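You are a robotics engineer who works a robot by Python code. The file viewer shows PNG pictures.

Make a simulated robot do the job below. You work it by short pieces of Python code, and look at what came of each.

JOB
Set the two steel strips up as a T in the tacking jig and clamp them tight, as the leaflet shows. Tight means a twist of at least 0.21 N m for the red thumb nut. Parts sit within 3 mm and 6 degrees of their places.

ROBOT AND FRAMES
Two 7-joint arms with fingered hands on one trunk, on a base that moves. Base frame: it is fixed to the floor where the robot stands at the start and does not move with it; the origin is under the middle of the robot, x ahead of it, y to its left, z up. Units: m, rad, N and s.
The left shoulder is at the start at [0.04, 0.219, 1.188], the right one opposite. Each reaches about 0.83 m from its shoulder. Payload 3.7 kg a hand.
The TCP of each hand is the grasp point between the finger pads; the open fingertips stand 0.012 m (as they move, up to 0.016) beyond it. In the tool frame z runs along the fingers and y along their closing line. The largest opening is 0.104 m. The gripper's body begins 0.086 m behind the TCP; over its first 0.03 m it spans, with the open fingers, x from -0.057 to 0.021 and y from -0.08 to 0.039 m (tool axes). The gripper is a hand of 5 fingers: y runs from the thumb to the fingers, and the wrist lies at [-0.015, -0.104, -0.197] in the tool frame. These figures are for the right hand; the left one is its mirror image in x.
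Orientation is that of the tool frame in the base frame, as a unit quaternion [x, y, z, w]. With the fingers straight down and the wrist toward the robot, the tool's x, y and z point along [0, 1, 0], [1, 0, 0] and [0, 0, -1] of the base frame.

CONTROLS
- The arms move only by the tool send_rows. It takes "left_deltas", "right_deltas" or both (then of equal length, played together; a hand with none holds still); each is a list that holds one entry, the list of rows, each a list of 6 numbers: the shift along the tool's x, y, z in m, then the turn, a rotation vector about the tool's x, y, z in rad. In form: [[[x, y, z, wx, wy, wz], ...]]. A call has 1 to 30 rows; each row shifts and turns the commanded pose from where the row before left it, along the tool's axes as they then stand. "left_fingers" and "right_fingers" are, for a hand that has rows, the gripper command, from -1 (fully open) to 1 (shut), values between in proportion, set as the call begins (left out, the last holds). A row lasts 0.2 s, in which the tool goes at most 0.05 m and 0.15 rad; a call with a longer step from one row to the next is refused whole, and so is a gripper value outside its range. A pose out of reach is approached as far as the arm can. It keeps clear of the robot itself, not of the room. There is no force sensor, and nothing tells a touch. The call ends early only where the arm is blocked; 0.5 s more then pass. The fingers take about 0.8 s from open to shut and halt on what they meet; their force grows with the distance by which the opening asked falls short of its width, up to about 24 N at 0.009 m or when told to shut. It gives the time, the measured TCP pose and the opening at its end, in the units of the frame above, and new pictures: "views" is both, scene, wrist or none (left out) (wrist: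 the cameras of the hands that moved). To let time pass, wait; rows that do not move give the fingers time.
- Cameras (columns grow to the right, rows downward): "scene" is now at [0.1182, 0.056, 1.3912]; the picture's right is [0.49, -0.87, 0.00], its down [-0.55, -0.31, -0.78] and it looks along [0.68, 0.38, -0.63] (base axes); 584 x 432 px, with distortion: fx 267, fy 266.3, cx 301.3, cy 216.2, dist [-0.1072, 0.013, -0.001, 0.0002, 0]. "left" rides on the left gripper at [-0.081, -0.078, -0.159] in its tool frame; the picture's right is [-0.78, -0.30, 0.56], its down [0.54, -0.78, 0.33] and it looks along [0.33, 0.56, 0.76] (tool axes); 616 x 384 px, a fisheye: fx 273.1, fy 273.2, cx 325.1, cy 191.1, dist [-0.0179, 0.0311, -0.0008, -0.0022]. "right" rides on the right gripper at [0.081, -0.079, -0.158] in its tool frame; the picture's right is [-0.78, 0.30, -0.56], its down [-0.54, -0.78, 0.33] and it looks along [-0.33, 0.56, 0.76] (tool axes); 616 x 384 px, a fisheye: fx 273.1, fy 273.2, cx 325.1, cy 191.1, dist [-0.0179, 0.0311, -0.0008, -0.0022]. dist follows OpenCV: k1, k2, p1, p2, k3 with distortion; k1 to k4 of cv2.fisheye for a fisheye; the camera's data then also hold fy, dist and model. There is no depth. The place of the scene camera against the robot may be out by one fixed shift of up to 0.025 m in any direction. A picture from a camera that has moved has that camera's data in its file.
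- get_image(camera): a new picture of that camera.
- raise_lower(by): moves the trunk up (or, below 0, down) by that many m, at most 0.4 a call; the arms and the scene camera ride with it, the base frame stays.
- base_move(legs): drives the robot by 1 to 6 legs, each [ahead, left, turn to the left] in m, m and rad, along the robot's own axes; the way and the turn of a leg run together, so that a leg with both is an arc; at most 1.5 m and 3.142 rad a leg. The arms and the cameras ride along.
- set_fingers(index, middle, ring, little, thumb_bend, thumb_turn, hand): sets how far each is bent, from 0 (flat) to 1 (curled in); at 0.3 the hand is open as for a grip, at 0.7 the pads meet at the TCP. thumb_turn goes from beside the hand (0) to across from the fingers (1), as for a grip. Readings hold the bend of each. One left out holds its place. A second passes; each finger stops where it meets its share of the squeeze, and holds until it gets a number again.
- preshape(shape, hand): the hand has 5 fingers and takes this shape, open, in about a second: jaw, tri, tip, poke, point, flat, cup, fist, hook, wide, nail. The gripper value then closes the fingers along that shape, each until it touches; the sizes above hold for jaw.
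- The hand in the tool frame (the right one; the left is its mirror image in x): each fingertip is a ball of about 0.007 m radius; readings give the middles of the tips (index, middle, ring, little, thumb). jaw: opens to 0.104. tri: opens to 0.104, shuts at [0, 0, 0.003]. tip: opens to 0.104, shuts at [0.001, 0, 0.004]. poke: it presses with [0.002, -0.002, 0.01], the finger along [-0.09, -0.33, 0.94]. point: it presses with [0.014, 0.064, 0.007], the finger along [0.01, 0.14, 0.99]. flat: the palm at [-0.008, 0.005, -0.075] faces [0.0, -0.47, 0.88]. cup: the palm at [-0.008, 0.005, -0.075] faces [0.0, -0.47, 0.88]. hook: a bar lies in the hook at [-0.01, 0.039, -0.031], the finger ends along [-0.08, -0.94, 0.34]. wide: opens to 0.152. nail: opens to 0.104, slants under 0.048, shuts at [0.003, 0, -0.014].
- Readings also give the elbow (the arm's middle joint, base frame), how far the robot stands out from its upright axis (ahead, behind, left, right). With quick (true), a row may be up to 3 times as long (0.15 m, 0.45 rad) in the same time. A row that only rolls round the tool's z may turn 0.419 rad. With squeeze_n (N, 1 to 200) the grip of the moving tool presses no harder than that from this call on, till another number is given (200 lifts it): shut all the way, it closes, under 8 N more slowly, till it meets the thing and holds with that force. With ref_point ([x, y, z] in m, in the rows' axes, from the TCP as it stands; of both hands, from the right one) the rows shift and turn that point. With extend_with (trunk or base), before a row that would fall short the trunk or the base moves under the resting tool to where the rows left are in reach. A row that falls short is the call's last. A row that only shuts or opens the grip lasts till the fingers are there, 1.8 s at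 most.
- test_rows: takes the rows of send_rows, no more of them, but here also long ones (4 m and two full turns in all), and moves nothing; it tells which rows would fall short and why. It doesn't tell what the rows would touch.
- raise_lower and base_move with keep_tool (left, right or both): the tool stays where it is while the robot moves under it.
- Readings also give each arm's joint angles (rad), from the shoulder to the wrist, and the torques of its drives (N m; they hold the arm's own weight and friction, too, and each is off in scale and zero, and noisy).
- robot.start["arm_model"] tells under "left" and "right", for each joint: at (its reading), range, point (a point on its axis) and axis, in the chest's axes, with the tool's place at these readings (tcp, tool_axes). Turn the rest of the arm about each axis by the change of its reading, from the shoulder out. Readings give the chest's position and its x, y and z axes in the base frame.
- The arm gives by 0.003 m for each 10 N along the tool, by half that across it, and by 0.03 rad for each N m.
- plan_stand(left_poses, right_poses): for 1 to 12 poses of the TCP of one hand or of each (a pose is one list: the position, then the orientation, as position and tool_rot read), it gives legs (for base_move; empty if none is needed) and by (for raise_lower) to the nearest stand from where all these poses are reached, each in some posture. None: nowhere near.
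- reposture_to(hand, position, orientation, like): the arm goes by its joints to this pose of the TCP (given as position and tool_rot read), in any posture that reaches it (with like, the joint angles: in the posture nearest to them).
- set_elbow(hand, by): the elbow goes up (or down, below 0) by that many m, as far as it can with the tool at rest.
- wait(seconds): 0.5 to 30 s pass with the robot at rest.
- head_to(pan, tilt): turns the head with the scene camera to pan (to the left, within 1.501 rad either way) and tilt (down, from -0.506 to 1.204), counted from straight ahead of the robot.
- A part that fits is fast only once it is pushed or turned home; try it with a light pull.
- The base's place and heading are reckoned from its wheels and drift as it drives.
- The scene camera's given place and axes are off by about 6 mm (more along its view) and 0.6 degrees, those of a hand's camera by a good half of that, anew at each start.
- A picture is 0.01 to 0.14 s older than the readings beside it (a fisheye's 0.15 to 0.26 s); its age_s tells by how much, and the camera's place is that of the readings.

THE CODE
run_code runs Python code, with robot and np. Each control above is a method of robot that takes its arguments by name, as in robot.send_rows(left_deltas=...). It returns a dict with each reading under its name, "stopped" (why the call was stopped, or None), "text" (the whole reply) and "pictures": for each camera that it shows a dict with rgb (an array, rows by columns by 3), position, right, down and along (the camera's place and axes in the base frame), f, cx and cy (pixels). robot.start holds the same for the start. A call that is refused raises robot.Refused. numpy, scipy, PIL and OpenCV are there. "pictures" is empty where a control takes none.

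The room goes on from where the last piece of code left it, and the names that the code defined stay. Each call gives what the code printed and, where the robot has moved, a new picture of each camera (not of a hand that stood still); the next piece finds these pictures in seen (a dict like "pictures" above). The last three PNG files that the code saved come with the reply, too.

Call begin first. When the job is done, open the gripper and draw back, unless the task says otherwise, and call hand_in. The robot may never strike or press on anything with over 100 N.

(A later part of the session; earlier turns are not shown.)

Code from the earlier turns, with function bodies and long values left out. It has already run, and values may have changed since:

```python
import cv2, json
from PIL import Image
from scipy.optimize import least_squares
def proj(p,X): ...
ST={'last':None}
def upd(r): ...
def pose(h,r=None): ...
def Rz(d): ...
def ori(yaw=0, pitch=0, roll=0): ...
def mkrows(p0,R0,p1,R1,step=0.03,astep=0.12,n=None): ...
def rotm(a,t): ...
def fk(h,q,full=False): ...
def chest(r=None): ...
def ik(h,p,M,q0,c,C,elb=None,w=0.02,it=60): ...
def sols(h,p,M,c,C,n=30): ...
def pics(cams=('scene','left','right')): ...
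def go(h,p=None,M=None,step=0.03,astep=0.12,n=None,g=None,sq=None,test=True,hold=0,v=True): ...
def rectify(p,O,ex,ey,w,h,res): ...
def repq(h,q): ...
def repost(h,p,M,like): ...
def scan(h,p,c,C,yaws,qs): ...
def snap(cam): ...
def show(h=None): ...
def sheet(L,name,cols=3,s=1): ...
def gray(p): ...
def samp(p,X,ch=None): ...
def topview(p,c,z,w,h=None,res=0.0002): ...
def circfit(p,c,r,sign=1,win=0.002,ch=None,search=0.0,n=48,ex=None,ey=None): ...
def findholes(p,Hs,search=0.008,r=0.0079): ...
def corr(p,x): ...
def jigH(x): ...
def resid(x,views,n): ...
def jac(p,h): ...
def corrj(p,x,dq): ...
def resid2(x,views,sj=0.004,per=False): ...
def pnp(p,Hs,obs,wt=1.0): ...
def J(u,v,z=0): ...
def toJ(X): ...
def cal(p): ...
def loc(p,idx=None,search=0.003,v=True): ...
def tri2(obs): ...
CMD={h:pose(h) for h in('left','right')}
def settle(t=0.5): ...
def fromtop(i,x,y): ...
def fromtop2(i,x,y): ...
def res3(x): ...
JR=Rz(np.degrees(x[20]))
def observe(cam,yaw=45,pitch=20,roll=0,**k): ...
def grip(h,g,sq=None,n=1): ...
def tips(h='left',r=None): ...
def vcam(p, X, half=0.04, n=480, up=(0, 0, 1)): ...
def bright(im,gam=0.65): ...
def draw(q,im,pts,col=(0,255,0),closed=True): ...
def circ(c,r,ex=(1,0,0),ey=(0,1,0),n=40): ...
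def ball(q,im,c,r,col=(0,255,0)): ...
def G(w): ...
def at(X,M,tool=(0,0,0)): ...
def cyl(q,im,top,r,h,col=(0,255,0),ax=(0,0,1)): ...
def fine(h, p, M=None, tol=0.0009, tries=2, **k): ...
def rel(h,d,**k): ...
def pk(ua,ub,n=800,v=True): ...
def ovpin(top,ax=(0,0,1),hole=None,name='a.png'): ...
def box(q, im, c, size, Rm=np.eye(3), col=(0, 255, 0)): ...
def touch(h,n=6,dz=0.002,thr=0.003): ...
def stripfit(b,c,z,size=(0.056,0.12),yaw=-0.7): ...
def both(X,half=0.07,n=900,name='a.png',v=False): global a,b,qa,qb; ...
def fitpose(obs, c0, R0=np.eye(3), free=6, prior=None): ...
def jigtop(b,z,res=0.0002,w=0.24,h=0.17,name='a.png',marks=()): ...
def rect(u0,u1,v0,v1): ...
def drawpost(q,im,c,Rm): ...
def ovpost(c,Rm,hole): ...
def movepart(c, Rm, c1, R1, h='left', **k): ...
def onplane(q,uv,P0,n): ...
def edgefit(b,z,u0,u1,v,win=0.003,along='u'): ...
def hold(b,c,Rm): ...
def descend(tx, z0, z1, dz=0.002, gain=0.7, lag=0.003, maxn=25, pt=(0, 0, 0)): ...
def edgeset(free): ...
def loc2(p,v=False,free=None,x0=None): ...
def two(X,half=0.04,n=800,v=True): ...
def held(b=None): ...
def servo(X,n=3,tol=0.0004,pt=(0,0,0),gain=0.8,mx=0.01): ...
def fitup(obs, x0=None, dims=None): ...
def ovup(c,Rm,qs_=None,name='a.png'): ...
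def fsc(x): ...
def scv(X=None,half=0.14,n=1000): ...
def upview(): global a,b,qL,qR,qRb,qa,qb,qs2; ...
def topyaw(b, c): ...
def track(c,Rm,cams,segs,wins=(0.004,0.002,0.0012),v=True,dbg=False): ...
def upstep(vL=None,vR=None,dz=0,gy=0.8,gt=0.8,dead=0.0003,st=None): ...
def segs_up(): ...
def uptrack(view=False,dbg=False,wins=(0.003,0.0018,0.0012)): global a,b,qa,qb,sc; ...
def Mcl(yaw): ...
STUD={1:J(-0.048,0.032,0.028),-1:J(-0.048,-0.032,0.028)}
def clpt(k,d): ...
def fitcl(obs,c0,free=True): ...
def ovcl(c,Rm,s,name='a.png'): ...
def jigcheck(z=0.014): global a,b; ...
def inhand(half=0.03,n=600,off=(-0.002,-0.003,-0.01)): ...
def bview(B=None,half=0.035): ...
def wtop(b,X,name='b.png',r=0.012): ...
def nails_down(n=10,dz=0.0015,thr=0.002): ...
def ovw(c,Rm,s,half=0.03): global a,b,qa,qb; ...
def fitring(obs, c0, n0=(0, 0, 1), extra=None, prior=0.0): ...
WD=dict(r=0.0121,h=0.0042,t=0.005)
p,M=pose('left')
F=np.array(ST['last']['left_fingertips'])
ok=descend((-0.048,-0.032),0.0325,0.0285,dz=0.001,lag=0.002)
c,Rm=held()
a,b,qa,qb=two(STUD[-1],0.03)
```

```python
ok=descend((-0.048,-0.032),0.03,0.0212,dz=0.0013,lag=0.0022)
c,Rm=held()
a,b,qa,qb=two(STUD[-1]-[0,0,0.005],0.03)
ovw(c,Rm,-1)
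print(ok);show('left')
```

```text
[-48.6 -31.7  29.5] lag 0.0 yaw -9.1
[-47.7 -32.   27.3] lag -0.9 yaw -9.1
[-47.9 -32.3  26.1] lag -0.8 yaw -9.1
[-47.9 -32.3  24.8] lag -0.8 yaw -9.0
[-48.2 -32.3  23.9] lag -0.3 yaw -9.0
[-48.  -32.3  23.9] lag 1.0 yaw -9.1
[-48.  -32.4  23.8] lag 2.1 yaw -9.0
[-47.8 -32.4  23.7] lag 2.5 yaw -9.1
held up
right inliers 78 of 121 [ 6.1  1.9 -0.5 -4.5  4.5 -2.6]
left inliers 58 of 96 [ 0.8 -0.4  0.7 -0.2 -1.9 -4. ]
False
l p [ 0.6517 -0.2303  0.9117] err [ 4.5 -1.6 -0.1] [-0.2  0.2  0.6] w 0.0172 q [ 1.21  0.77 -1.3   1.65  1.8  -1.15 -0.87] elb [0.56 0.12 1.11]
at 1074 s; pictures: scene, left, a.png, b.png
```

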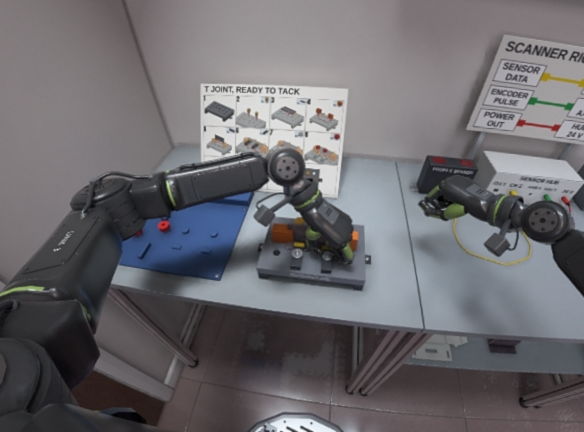

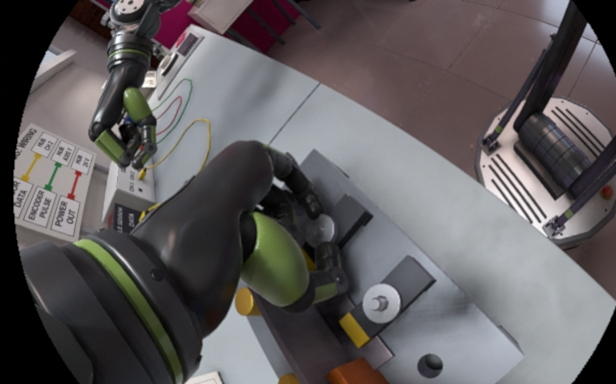

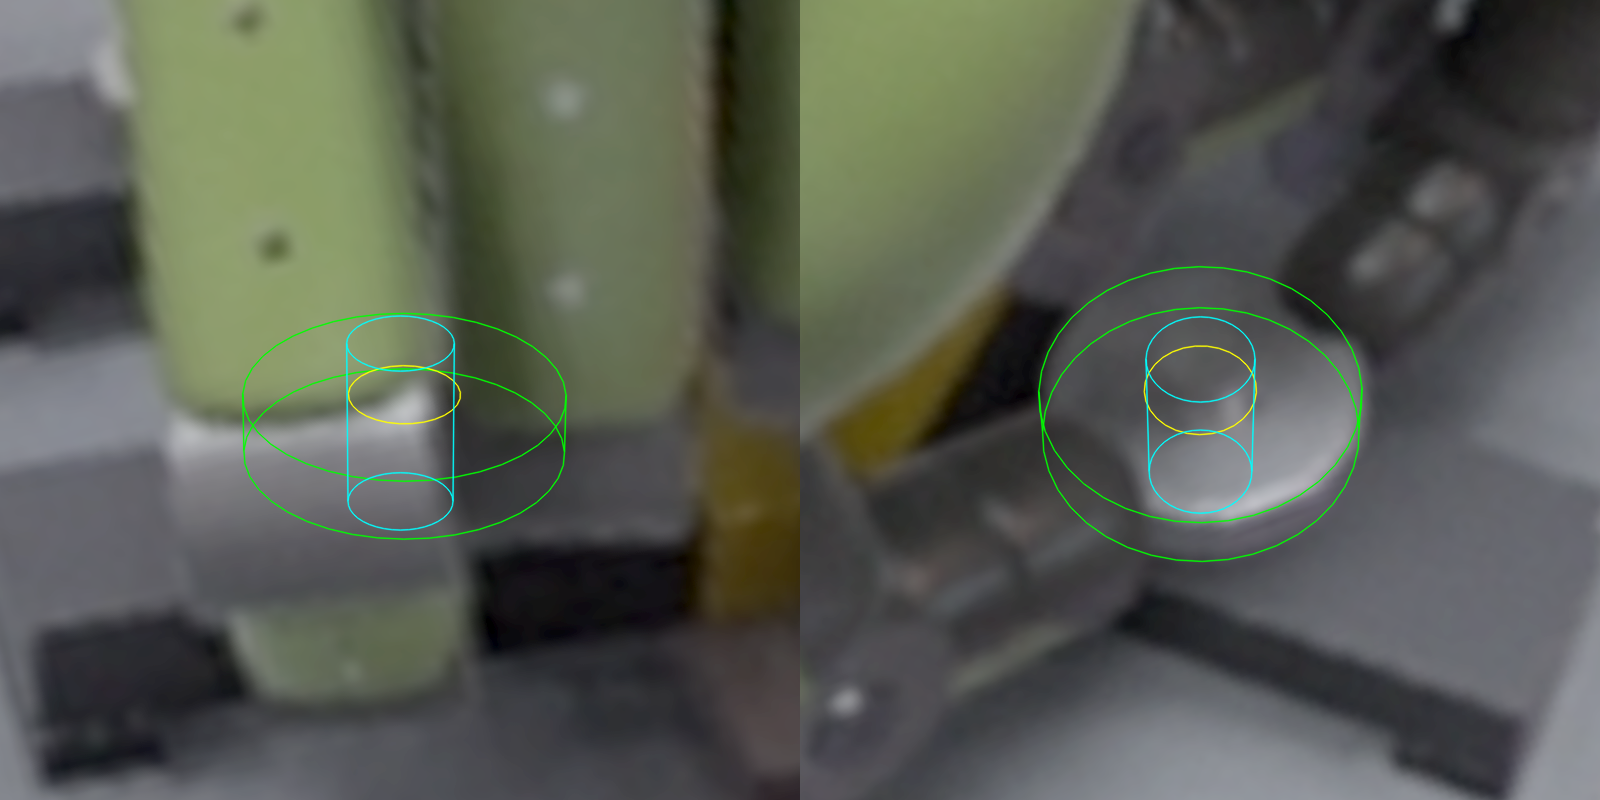

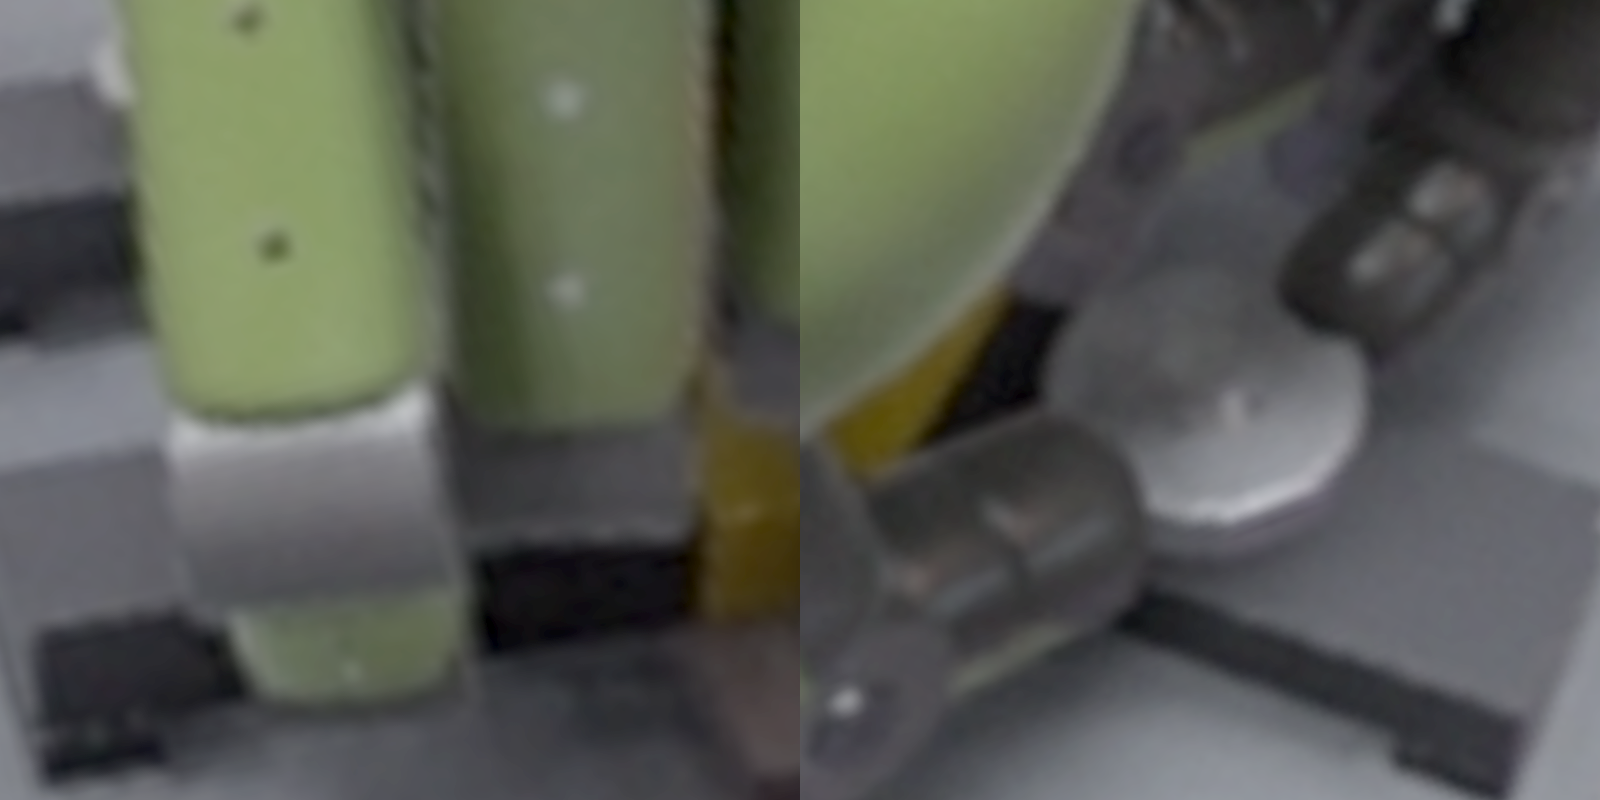

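```python
rel('left',[0,0,0.002],v=False,test=False);settle()
grip('left',G(0.03),n=2);settle()
rel('left',[0,0,0.07],step=0.008);settle()
a,b,qa,qb=two(J(-0.048,0,0.02),0.06,900)
ims=[]
for q in (qa,qb):
    im=bright(q['rgb'])
    for s in(1,-1):
        cyl(q,im,J(-0.048,s*0.032,0.019),WD['r'],WD['t'],(0,255,0),JR[:,2]);cyl(q,im,STUD[s],0.004,0.009,(0,255,255),JR[:,2])
    ims.append(im)
sheet(ims,'a.png',2);sheet([bright(qa['rgb']),bright(qb['rgb'])],'b.png',2)
```

```text
l p [ 0.6523 -0.23    0.9815] err [ 5.2 -1.3 -2.3] [0.1 0.2 0.6] w 0.031 q [ 1.32  0.78 -1.23  1.68  1.85 -1.27 -0.78] elb [0.56 0.12 1.13]
right inliers 95 of 133 [ 6.1  1.9 -0.5 -5.2  4.3 -1.9]
left inliers 79 of 127 [ 0.  -0.2  0.1  1.1 -1.  -0.6]
at 1080 s; pictures: scene, left, a.png, b.png
```

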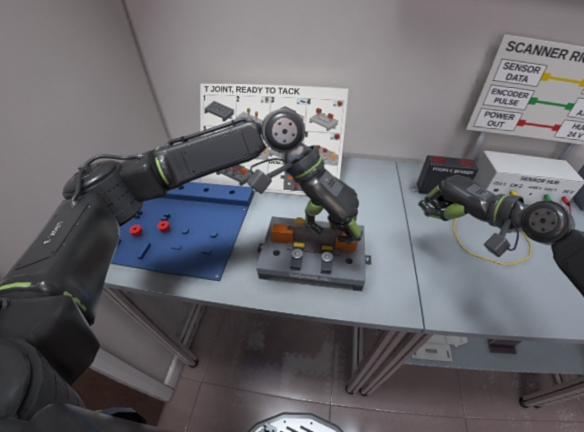

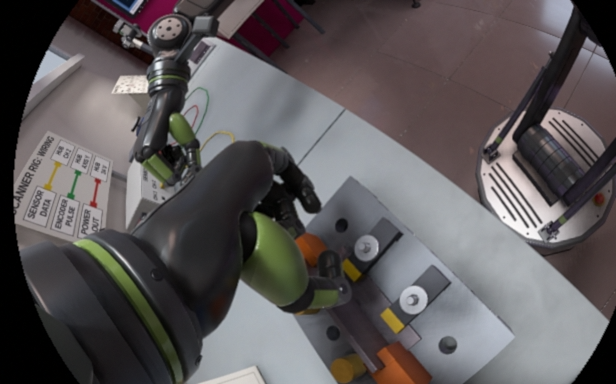

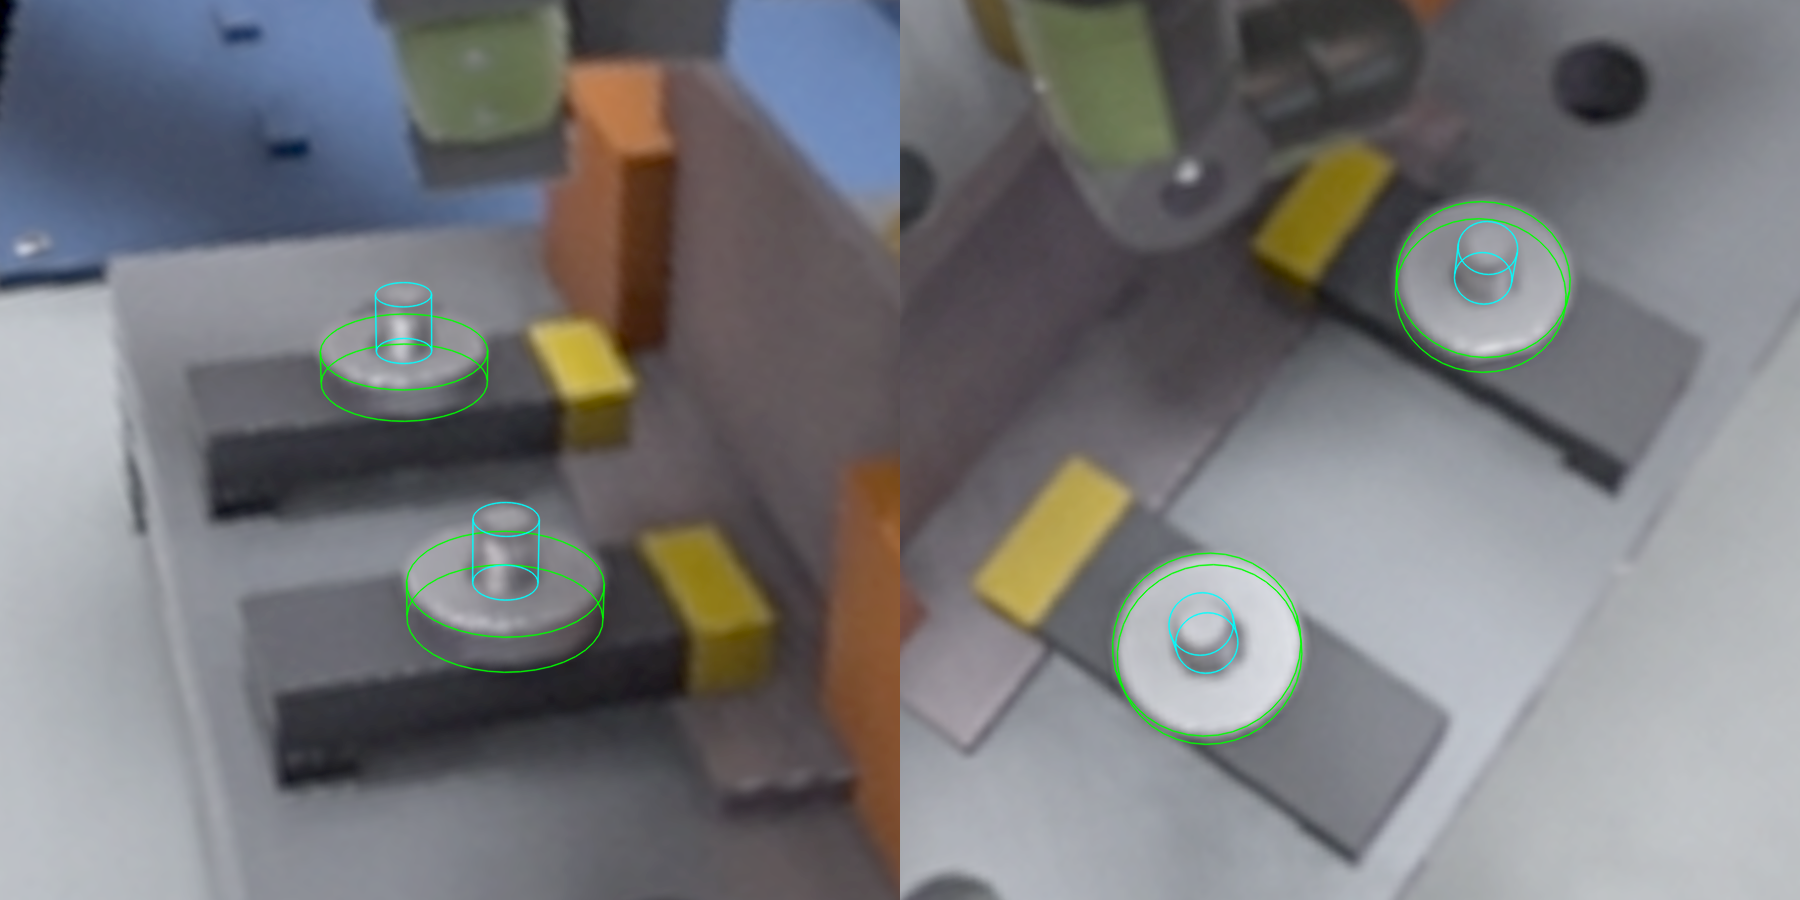

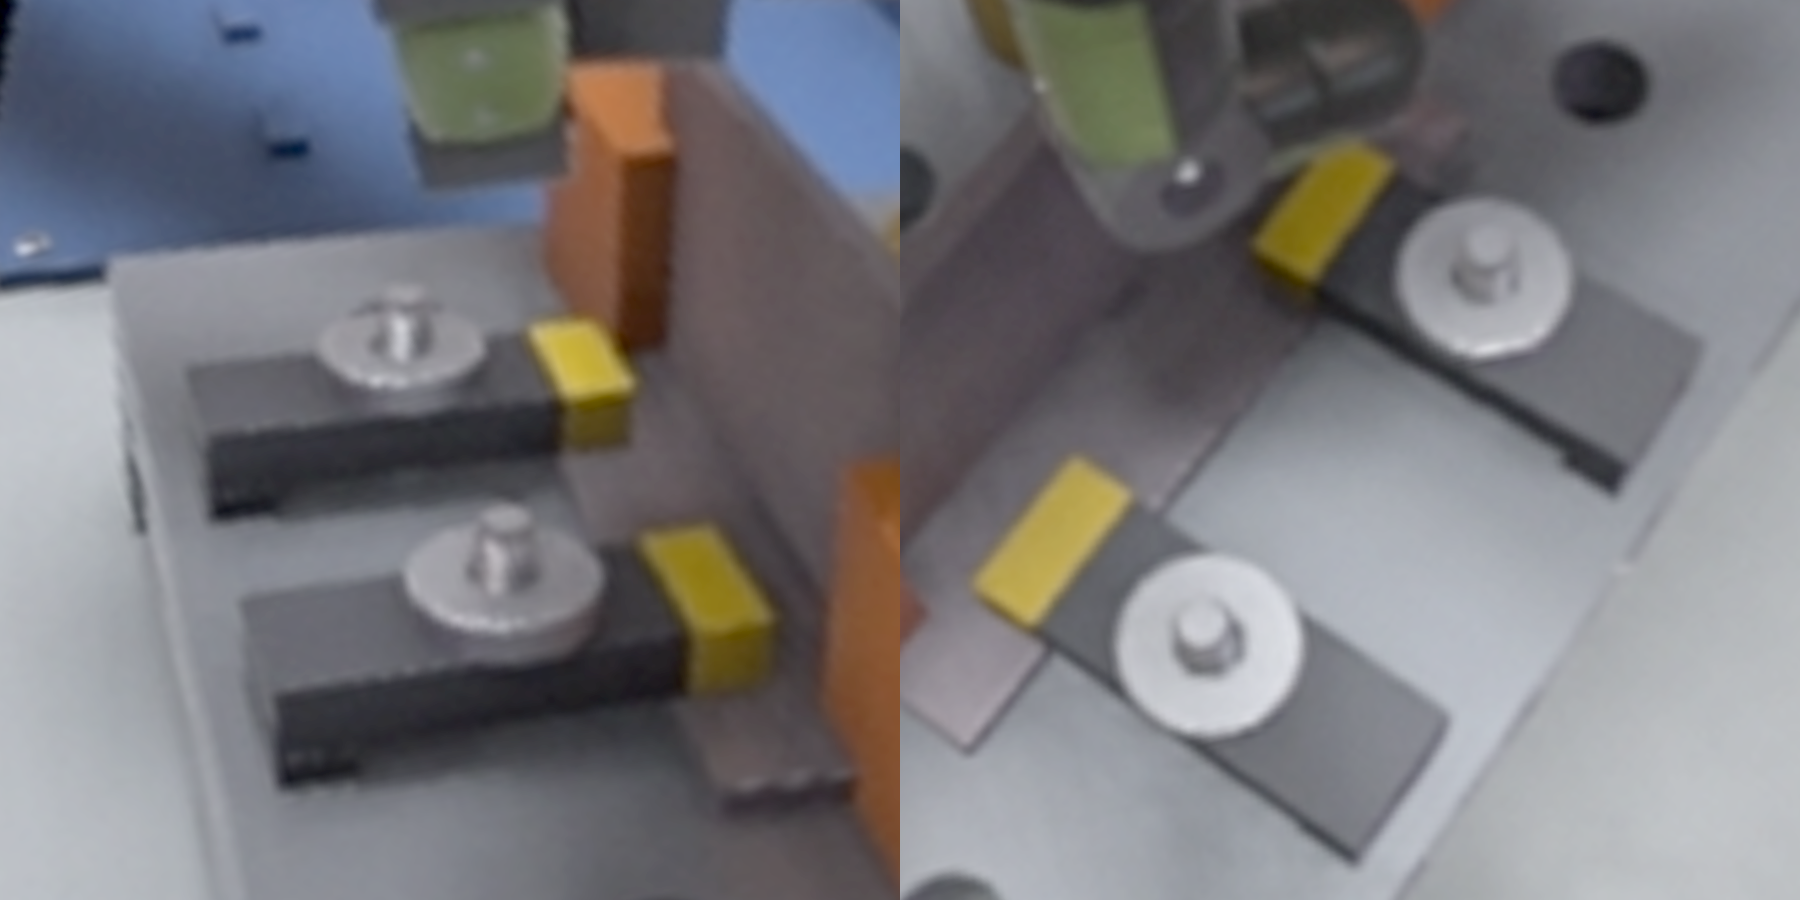

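```python
rel('left',[0,0,0.04],v=False)
upd(robot.preshape(shape='tri',hand='left'))
go('left',[0.70,0.05,1.02],ori(-70),g=G(0.055))
N1=np.array([0.7211,0.1974,0.890])
go('left',[0.7211,0.1974,0.95],ori(-45));settle()
v1=cal(snap('left'))
go('left',[0.7211,0.1974,0.93],ori(0));settle()
v2=cal(snap('left'))
a=loc(snap('right'),search=0.005,v=False)
Q=[vcam(q,N1-[0,0,0.008],0.03,600) for q in (v1,v2,a)]
sheet([bright(q['rgb']) for q in Q],'a.png',3)
sheet([wtop(v1,N1,None,0.014),wtop(v2,N1,None,0.014)],'b.png',2)
print(np.round(np.array(ST['last']['left_fingertips'])*1000,1))
```

```text
l p [0.7032 0.05   1.0177] err [ 3.2  0.  -2.3] [ 0.1 -0.1  0.3] w 0.0544 q [ 1.24  1.48 -1.12  1.71  1.99 -1.2  -0.76] elb [0.41 0.28 1.18]
l p [0.7228 0.1965 0.9462] err [ 1.7 -0.9 -3.8] [-0.3  0.2  0.1] w 0.0544 q [ 1.06  1.66 -1.24  1.48  2.13 -0.92 -0.88] elb [0.37 0.29 1.2 ]
l p [0.723  0.1966 0.927 ] err [ 1.9 -0.8 -3. ] [0.1 0.1 0.2] w 0.0544 q [ 0.95  1.74 -1.24  1.82  1.23 -0.7   0.6 ] elb [0.35 0.3  1.21]
[[ -7.6  34.7   3.8]
 [  9.3  34.    3.7]
 [ 25.1  -7.6 -55.6]
 [ 35.9  -7.4 -62.4]
 [ -0.5 -35.    2.8]]
at 1090 s; pictures: scene, left, a.png, b.png
```

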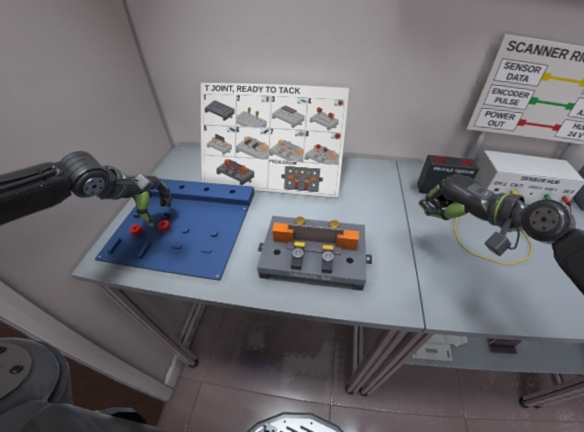

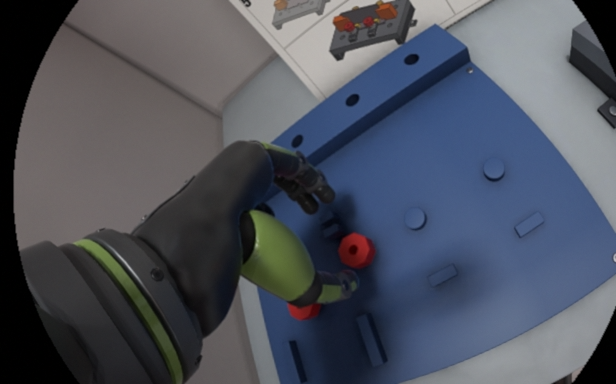

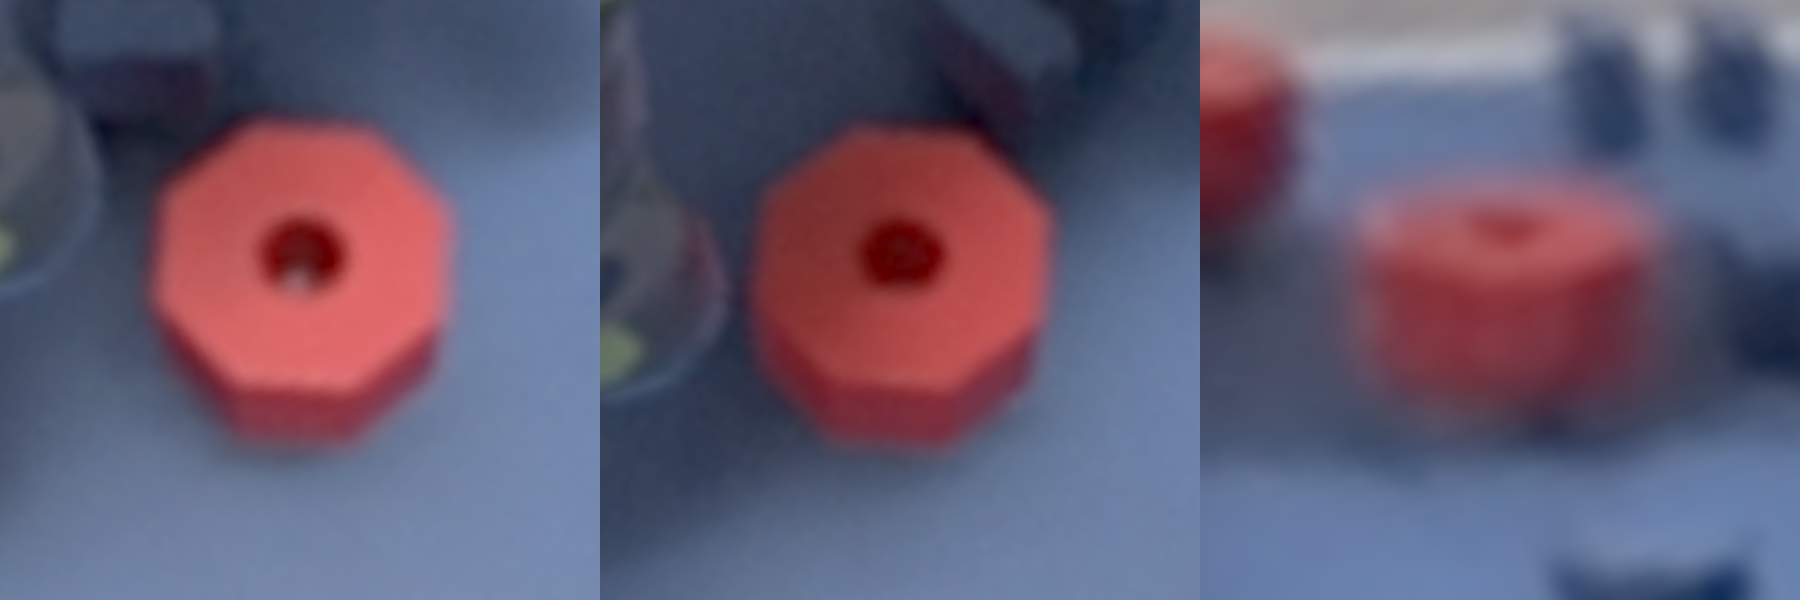

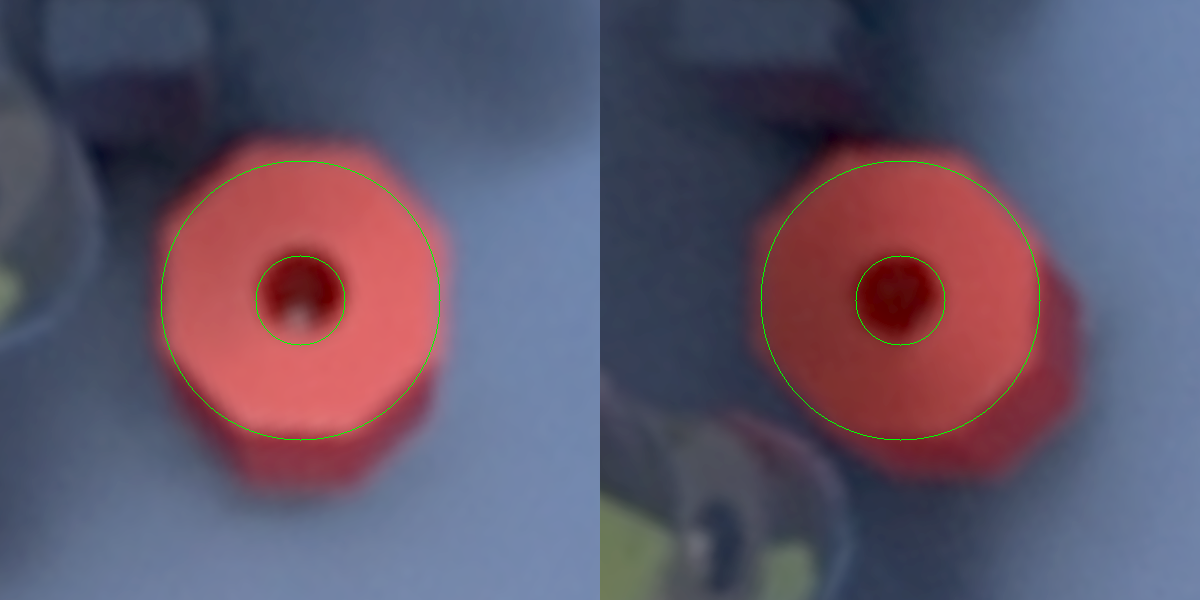

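```python
def octv(c,Rm,r,d=0):
    an=np.radians(22.5+45*np.arange(8));return c+np.c_[r*np.cos(an),r*np.sin(an),-d*np.ones(8)]@Rm.T
T1=[(255,122),(368,125),(452,212),(445,315),(355,390),(238,388),(153,305),(162,198)];B1=[(243,440),(350,442)]
T2=[(255,127),(375,132),(455,215),(445,318),(350,392),(228,385),(152,298),(165,195)];B2=[(233,440),(345,448)]
def f(x):
    r=[]
    for q,T,B in((Q[0],T1,B1),(Q[1],T2,B2)):
        for L,d in((T,0),(B,x[5])):
            P=proj(q,octv(x[:3],Rz(x[3]),x[4],d))
            for t in L:
                D=P-np.array(t);r+=list(D[np.hypot(*D.T).argmin()])
    return np.array(r)
s=least_squares(f,np.r_[N1,0,0.0153,0.013],x_scale=[1e-3]*3+[1,1e-3,1e-3]);print(s.x,np.abs(s.fun).mean(),'AF',2*s.x[4]*np.cos(np.pi/8))
NX=s.x
def nutdraw(q,im,c,Rm,col=(0,255,0)):
    T=octv(c,Rm,NUT['r']);B=octv(c,Rm,NUT['r'],NUT['t']);draw(q,im,T,col);draw(q,im,B,col)
    for t_,b_ in zip(T,B): draw(q,im,np.array([t_,b_]),col,False)
    draw(q,im,circ(c,0.004,Rm[:,0],Rm[:,1]),(255,255,0));draw(q,im,circ(c-Rm[:,2]*NUT['h'],0.004,Rm[:,0],Rm[:,1]),(255,255,0))
NUT=dict(r=s.x[4],t=s.x[5],h=0.020)
ims=[]
for q in Q:
    im=bright(q['rgb']);nutdraw(q,im,s.x[:3],Rz(s.x[3]));ims.append(im)
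sheet(ims,'a.png',3)
```

```text
[ 0.7211  0.197   0.8916 -1.7047  0.0153  0.0128] 2.377670306879015 AF 0.028230610868027226
at 1090 s; pictures: a.png
```

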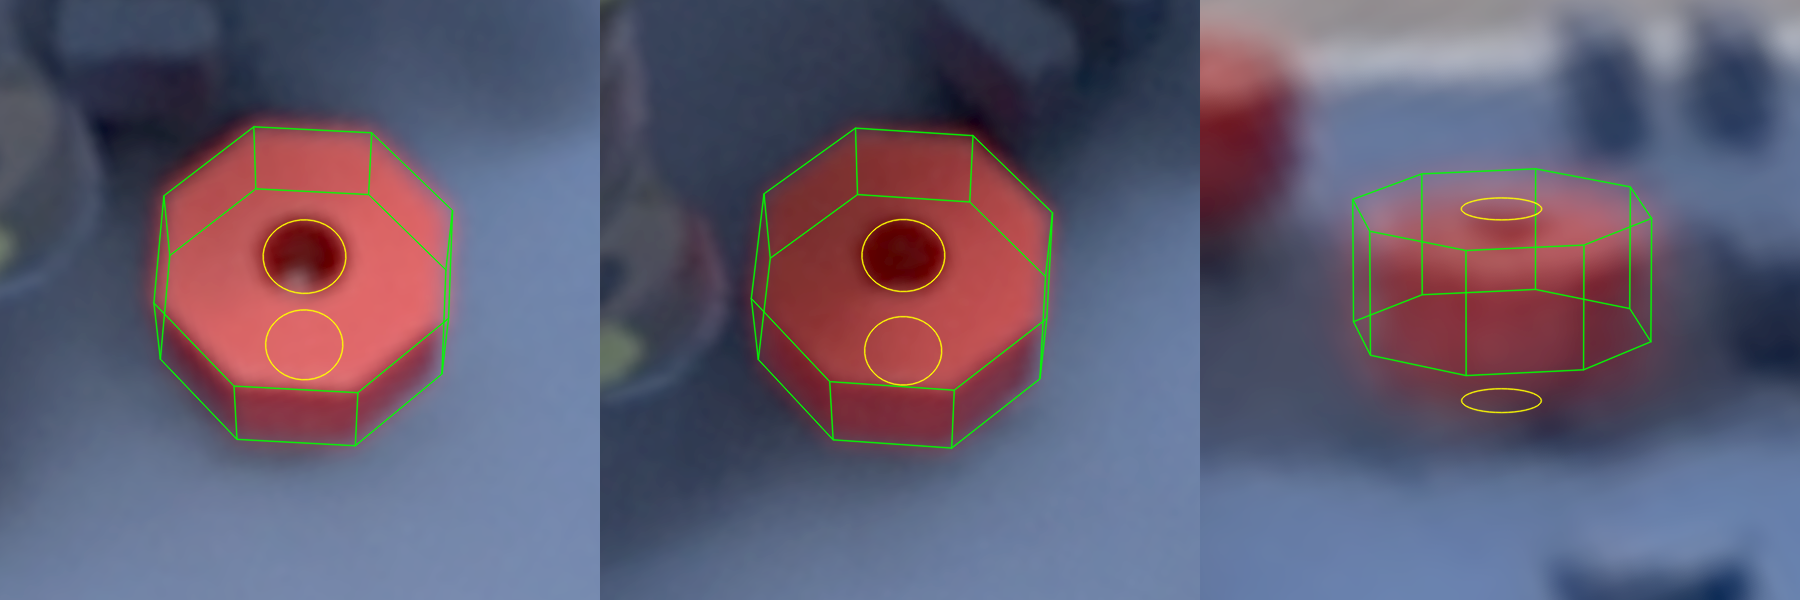

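```python
N1=np.array([0.7215,0.1972,0.8905]);NY=-1.7
M=ori(-90+NY)
go('left',[N1[0],N1[1],0.925],M,g=G(0.046))
fine('left',[N1[0],N1[1],0.905],M,step=0.01)
def nutlook(X,yaw,name='a.png'):
    global b,a
    b=cal(snap('left'));p,M=pose('left');q=vcam(b,X-[0,0,0.005],0.04,700,up=-M[:,2]);im=bright(q['rgb']);nutdraw(q,im,X,Rz(yaw))
    return im
i1=nutlook(N1,NY)
fine('left',[N1[0],N1[1],0.885],M,step=0.006)
i2=nutlook(N1,NY)
sheet([i1,i2],'a.png',2)
Image.fromarray(wtop(b,N1,None,0.014)).save('b.png')
show('left');print(np.round(np.array(ST['last']['left_fingertips'])*1000,1))
```

```text
l p [0.7241 0.1968 0.9192] err [ 2.6 -0.4 -5.8] [-0.4 -0.   0.2] w 0.0458 q [ 1.15  1.34 -1.25  0.97  2.19 -1.54 -1.74] elb [0.45 0.26 1.16]
l at [0.723  0.197  0.9032] err [ 1.5 -0.2 -1.8] bias [-1.   0.4  3.7] w 0.0458
l at [0.7217 0.1965 0.8855] err [ 0.2 -0.7  0.5] bias [-1.4  0.1  5. ] w 0.0458
l p [0.7217 0.1965 0.8855] err [ 1.6 -0.9 -4.5] [-0.2  0.2  0.5] w 0.0458 q [ 1.06  1.31 -1.25  0.93  2.22 -1.48 -1.8 ] elb [0.46 0.25 1.14]
[[ -9.1  30.7   4.5]
 [  9.6  30.3   4.5]
 [ 25.1  -7.6 -55.6]
 [ 35.9  -7.4 -62.4]
 [  0.5 -31.3   2.8]]
at 1098 s; pictures: scene, left, a.png, b.png
```

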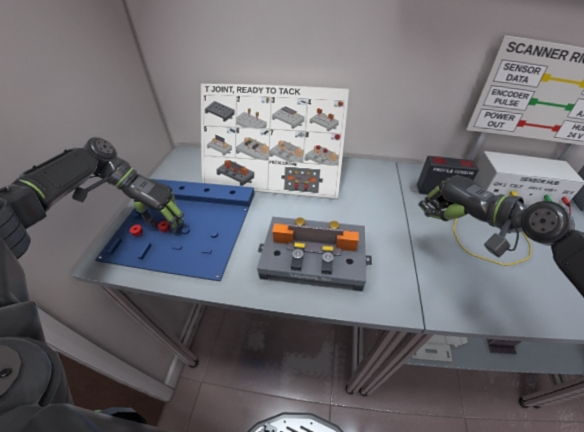

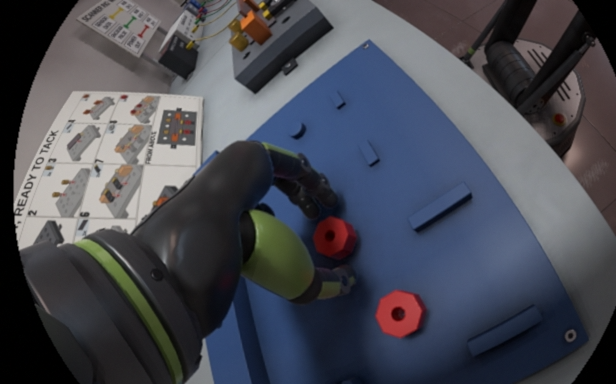

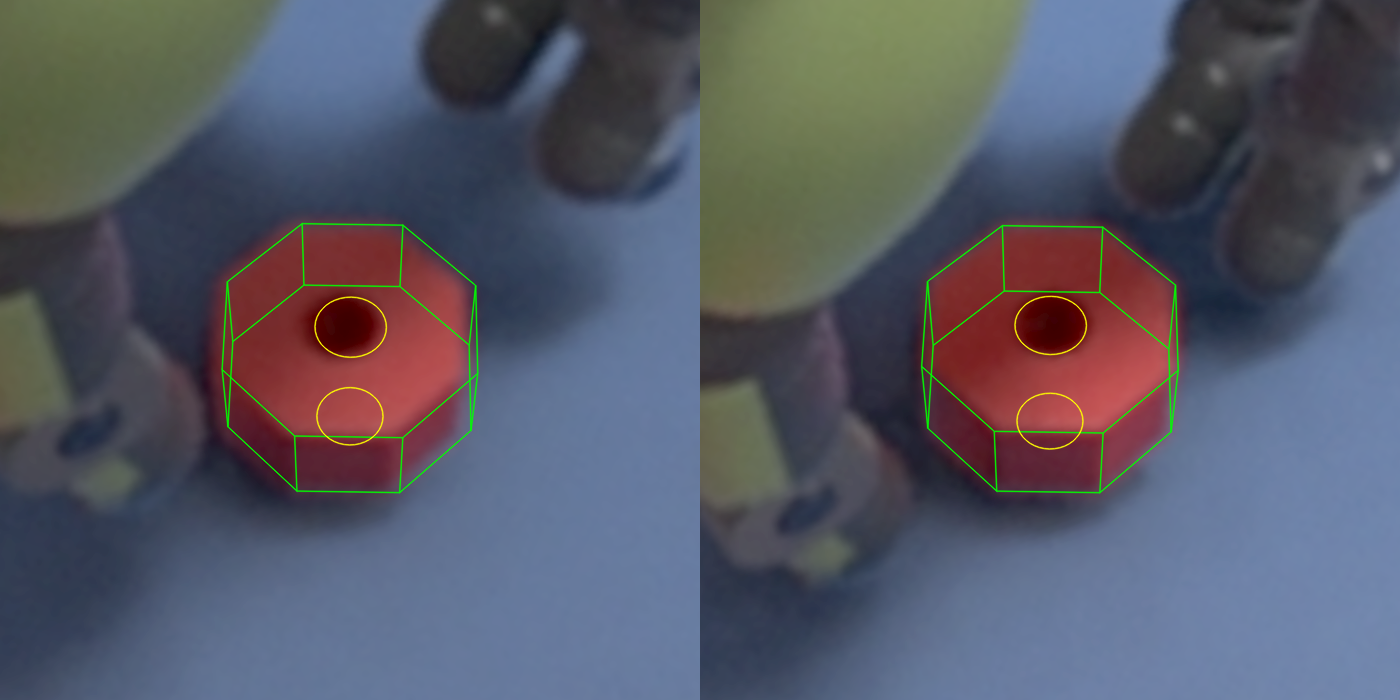

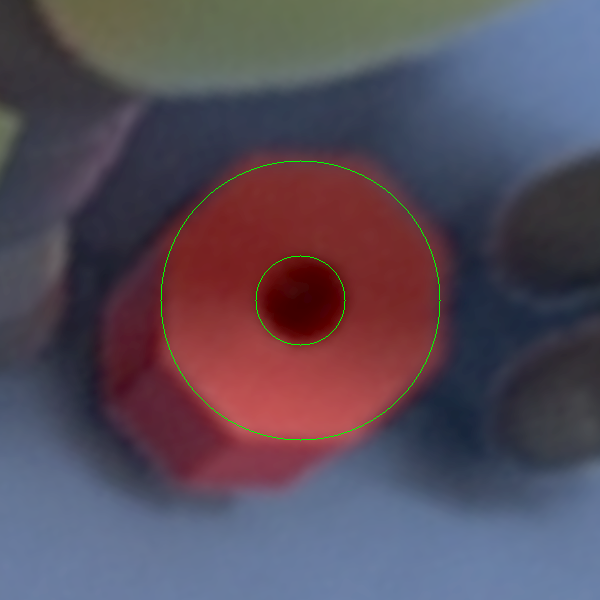

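```python
grip('left',1,sq=7);settle()
i1=nutlook(N1,NY);print(ST['last']['left_grip_width'],np.round(np.array(ST['last']['left_fingertips'])*1000,1)[[0,1,4]])
grip('left',1,sq=12,n=2);settle()
i2=nutlook(N1,NY);print(ST['last']['left_grip_width'],np.round(np.array(ST['last']['left_fingertips'])*1000,1)[[0,1,4]])
sheet([i1,i2],'a.png',2);show('left')
```

```text
0.0176 [[ -9.5  15.2   4.7]
 [  9.3  13.3   3.4]
 [  1.1 -21.8   2.5]]
0.0175 [[ -9.8  15.3   5.1]
 [  8.8  13.7   3.6]
 [ -0.7 -21.2   3. ]]
l p [0.7217 0.1965 0.8856] err [ 1.6 -0.9 -4.4] [-0.2  0.2  0.5] w 0.0175 q [ 1.06  1.31 -1.25  0.93  2.22 -1.48 -1.8 ] elb [0.46 0.25 1.14]
at 1101 s; pictures: scene, left, a.png
```

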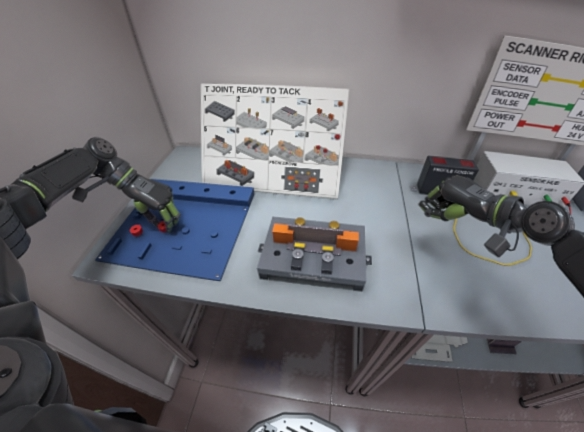

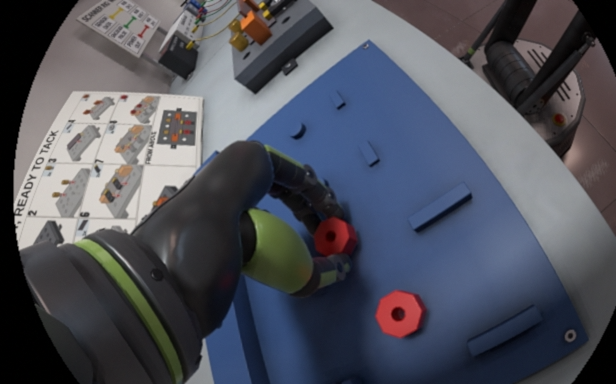

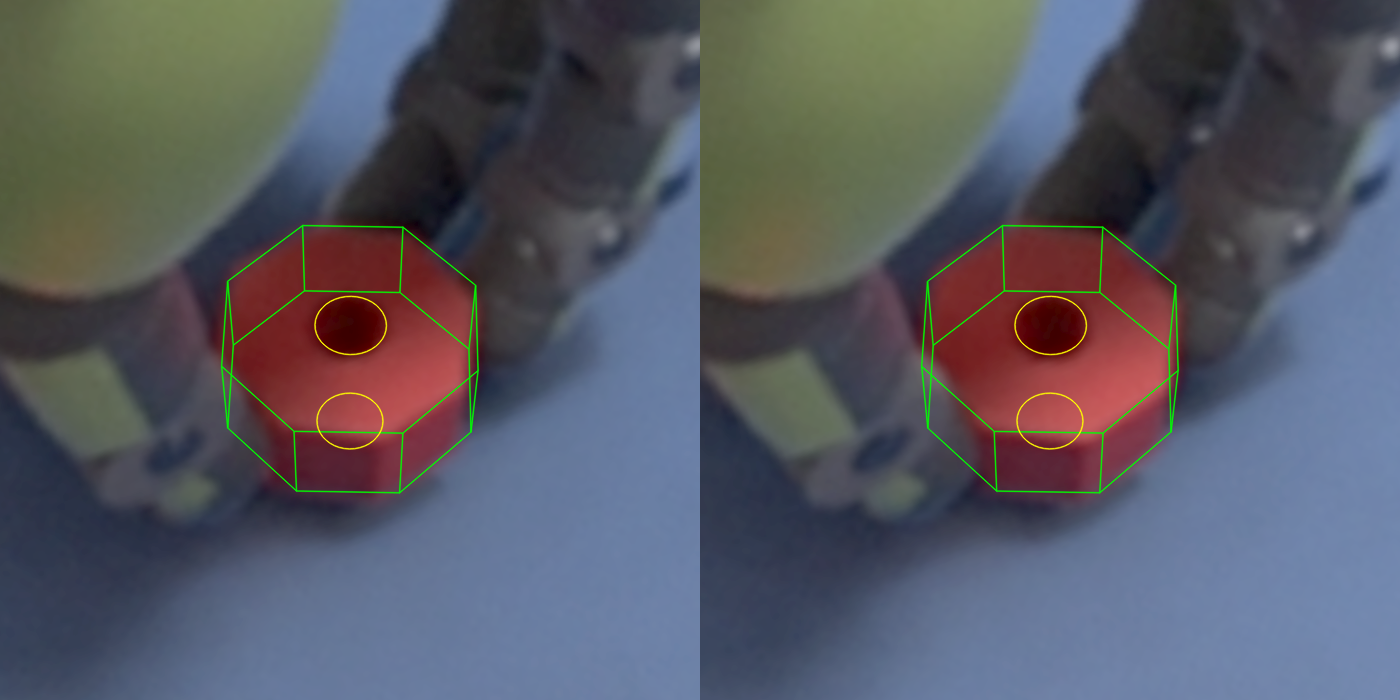

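```python
b=cal(snap('left'));hold(b,N1,Rz(NY-5))
def nuthand():
    global b
    b=cal(snap('left'));c,Rm=held(b);p,M=pose('left');q=vcam(b,c-Rm[:,2]*0.005,0.035,600,up=-M[:,2]);im=bright(q['rgb']);nutdraw(q,im,c,Rm)
    for f in np.array(ST['last']['left_fingertips'])[[0,1,4]]:
        u=proj(q,p+M@f);cv2.circle(im,tuple(int(x) for x in u),3,(0,255,255),-1)
    return im
i0=nuthand()
rel('left',[0,0,0.008],step=0.004);settle();i1=nuthand()
rel('left',[0,0,0.022],step=0.006);settle();i2=nuthand()
print(ST['last']['left_grip_width'],np.round(np.array(ST['last']['left_fingertips'])*1000,1)[[0,1,4]])
sheet([i0,i1,i2],'a.png',3)
```

```text
l p [0.7229 0.1961 0.8937] err [ 2.8 -1.2 -4.3] [-0.2  0.   0.5] w 0.0179 q [ 1.08  1.32 -1.24  0.95  2.21 -1.49 -1.78] elb [0.46 0.25 1.15]
l p [0.7229 0.1977 0.9157] err [ 2.8  0.4 -4.3] [-0.2  0.   0.5] w 0.0179 q [ 1.12  1.34 -1.22  0.97  2.18 -1.53 -1.74] elb [0.45 0.26 1.16]
0.0179 [[ -8.7  16.3   4.4]
 [  9.5  13.    3.8]
 [  0.1 -21.    2.8]]
at 1104 s; pictures: scene, left, a.png
```

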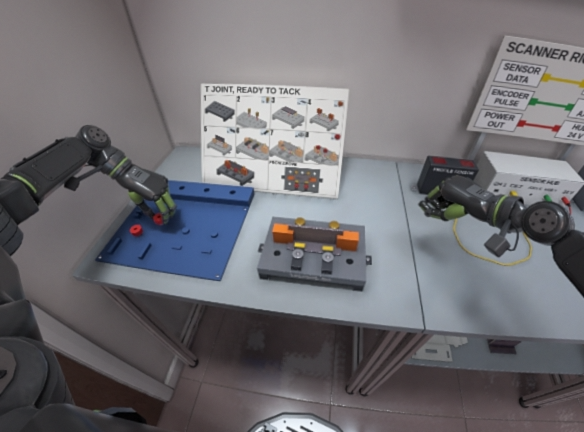

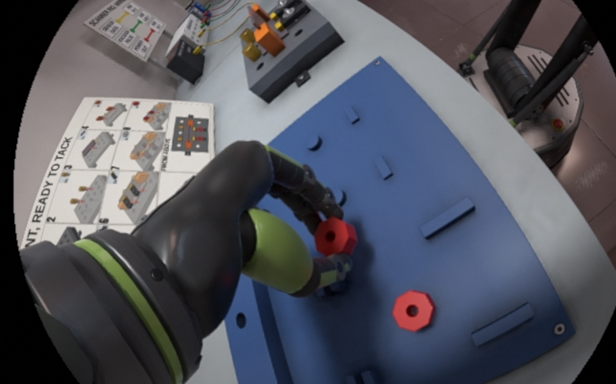

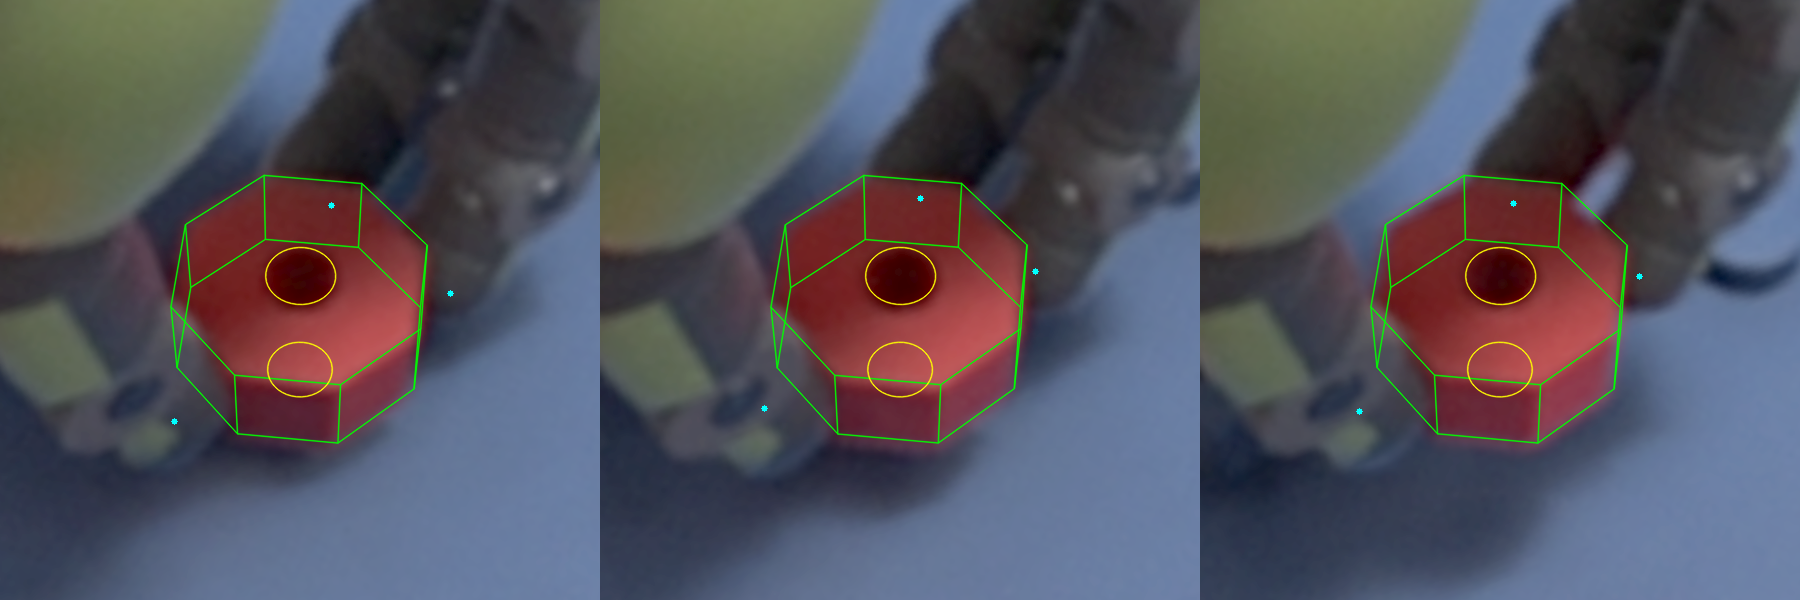

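```python
go('left',[0.70,0.17,1.01],ori(-70),step=0.02,v=False)
go('left',J(-0.048,0.032,0.10),ori(-10),step=0.025,astep=0.1);settle()
c,Rm=held()
a,b,qa,qb=two(c-[0,0,0.005],0.035)
def ovn(c,Rm,s=None,raw=True):
    ims=[];rw=[]
    for q in(qa,qb):
        im=bright(q['rgb']);rw.append(im.copy());nutdraw(q,im,c,Rm)
        if s: cyl(q,im,STUD[s],0.004,0.009,(0,255,255),JR[:,2]);draw(q,im,circ(J(-0.048,s*0.032,0.019),0.0121),(0,255,255))
        ims.append(im)
    sheet(ims,'a.png',2)
    if raw: sheet(rw,'b.png',2)
ovn(c,Rm)
print(toJ(c),Rm[:,2])
```

```text
l p [ 0.6589 -0.1674  1.0032] err [ 6.9 -1.4 -4.1] [0.1 0.3 0.6] w 0.0179 q [ 1.34  0.89 -1.25  2.24  0.9  -1.66  1.36] elb [0.55 0.15 1.15]
right inliers 79 of 126 [ 5.6  1.3  0.4 -5.8  4.6 -0. ]
left inliers 98 of 140 [ 0.2 -0.6 -0.4 -0.8  0.3 -2.8]
[-0.0421  0.0275  0.1004] [ 0.0064 -0.0009  1.    ]
at 1110 s; pictures: scene, left, a.png, b.png
```

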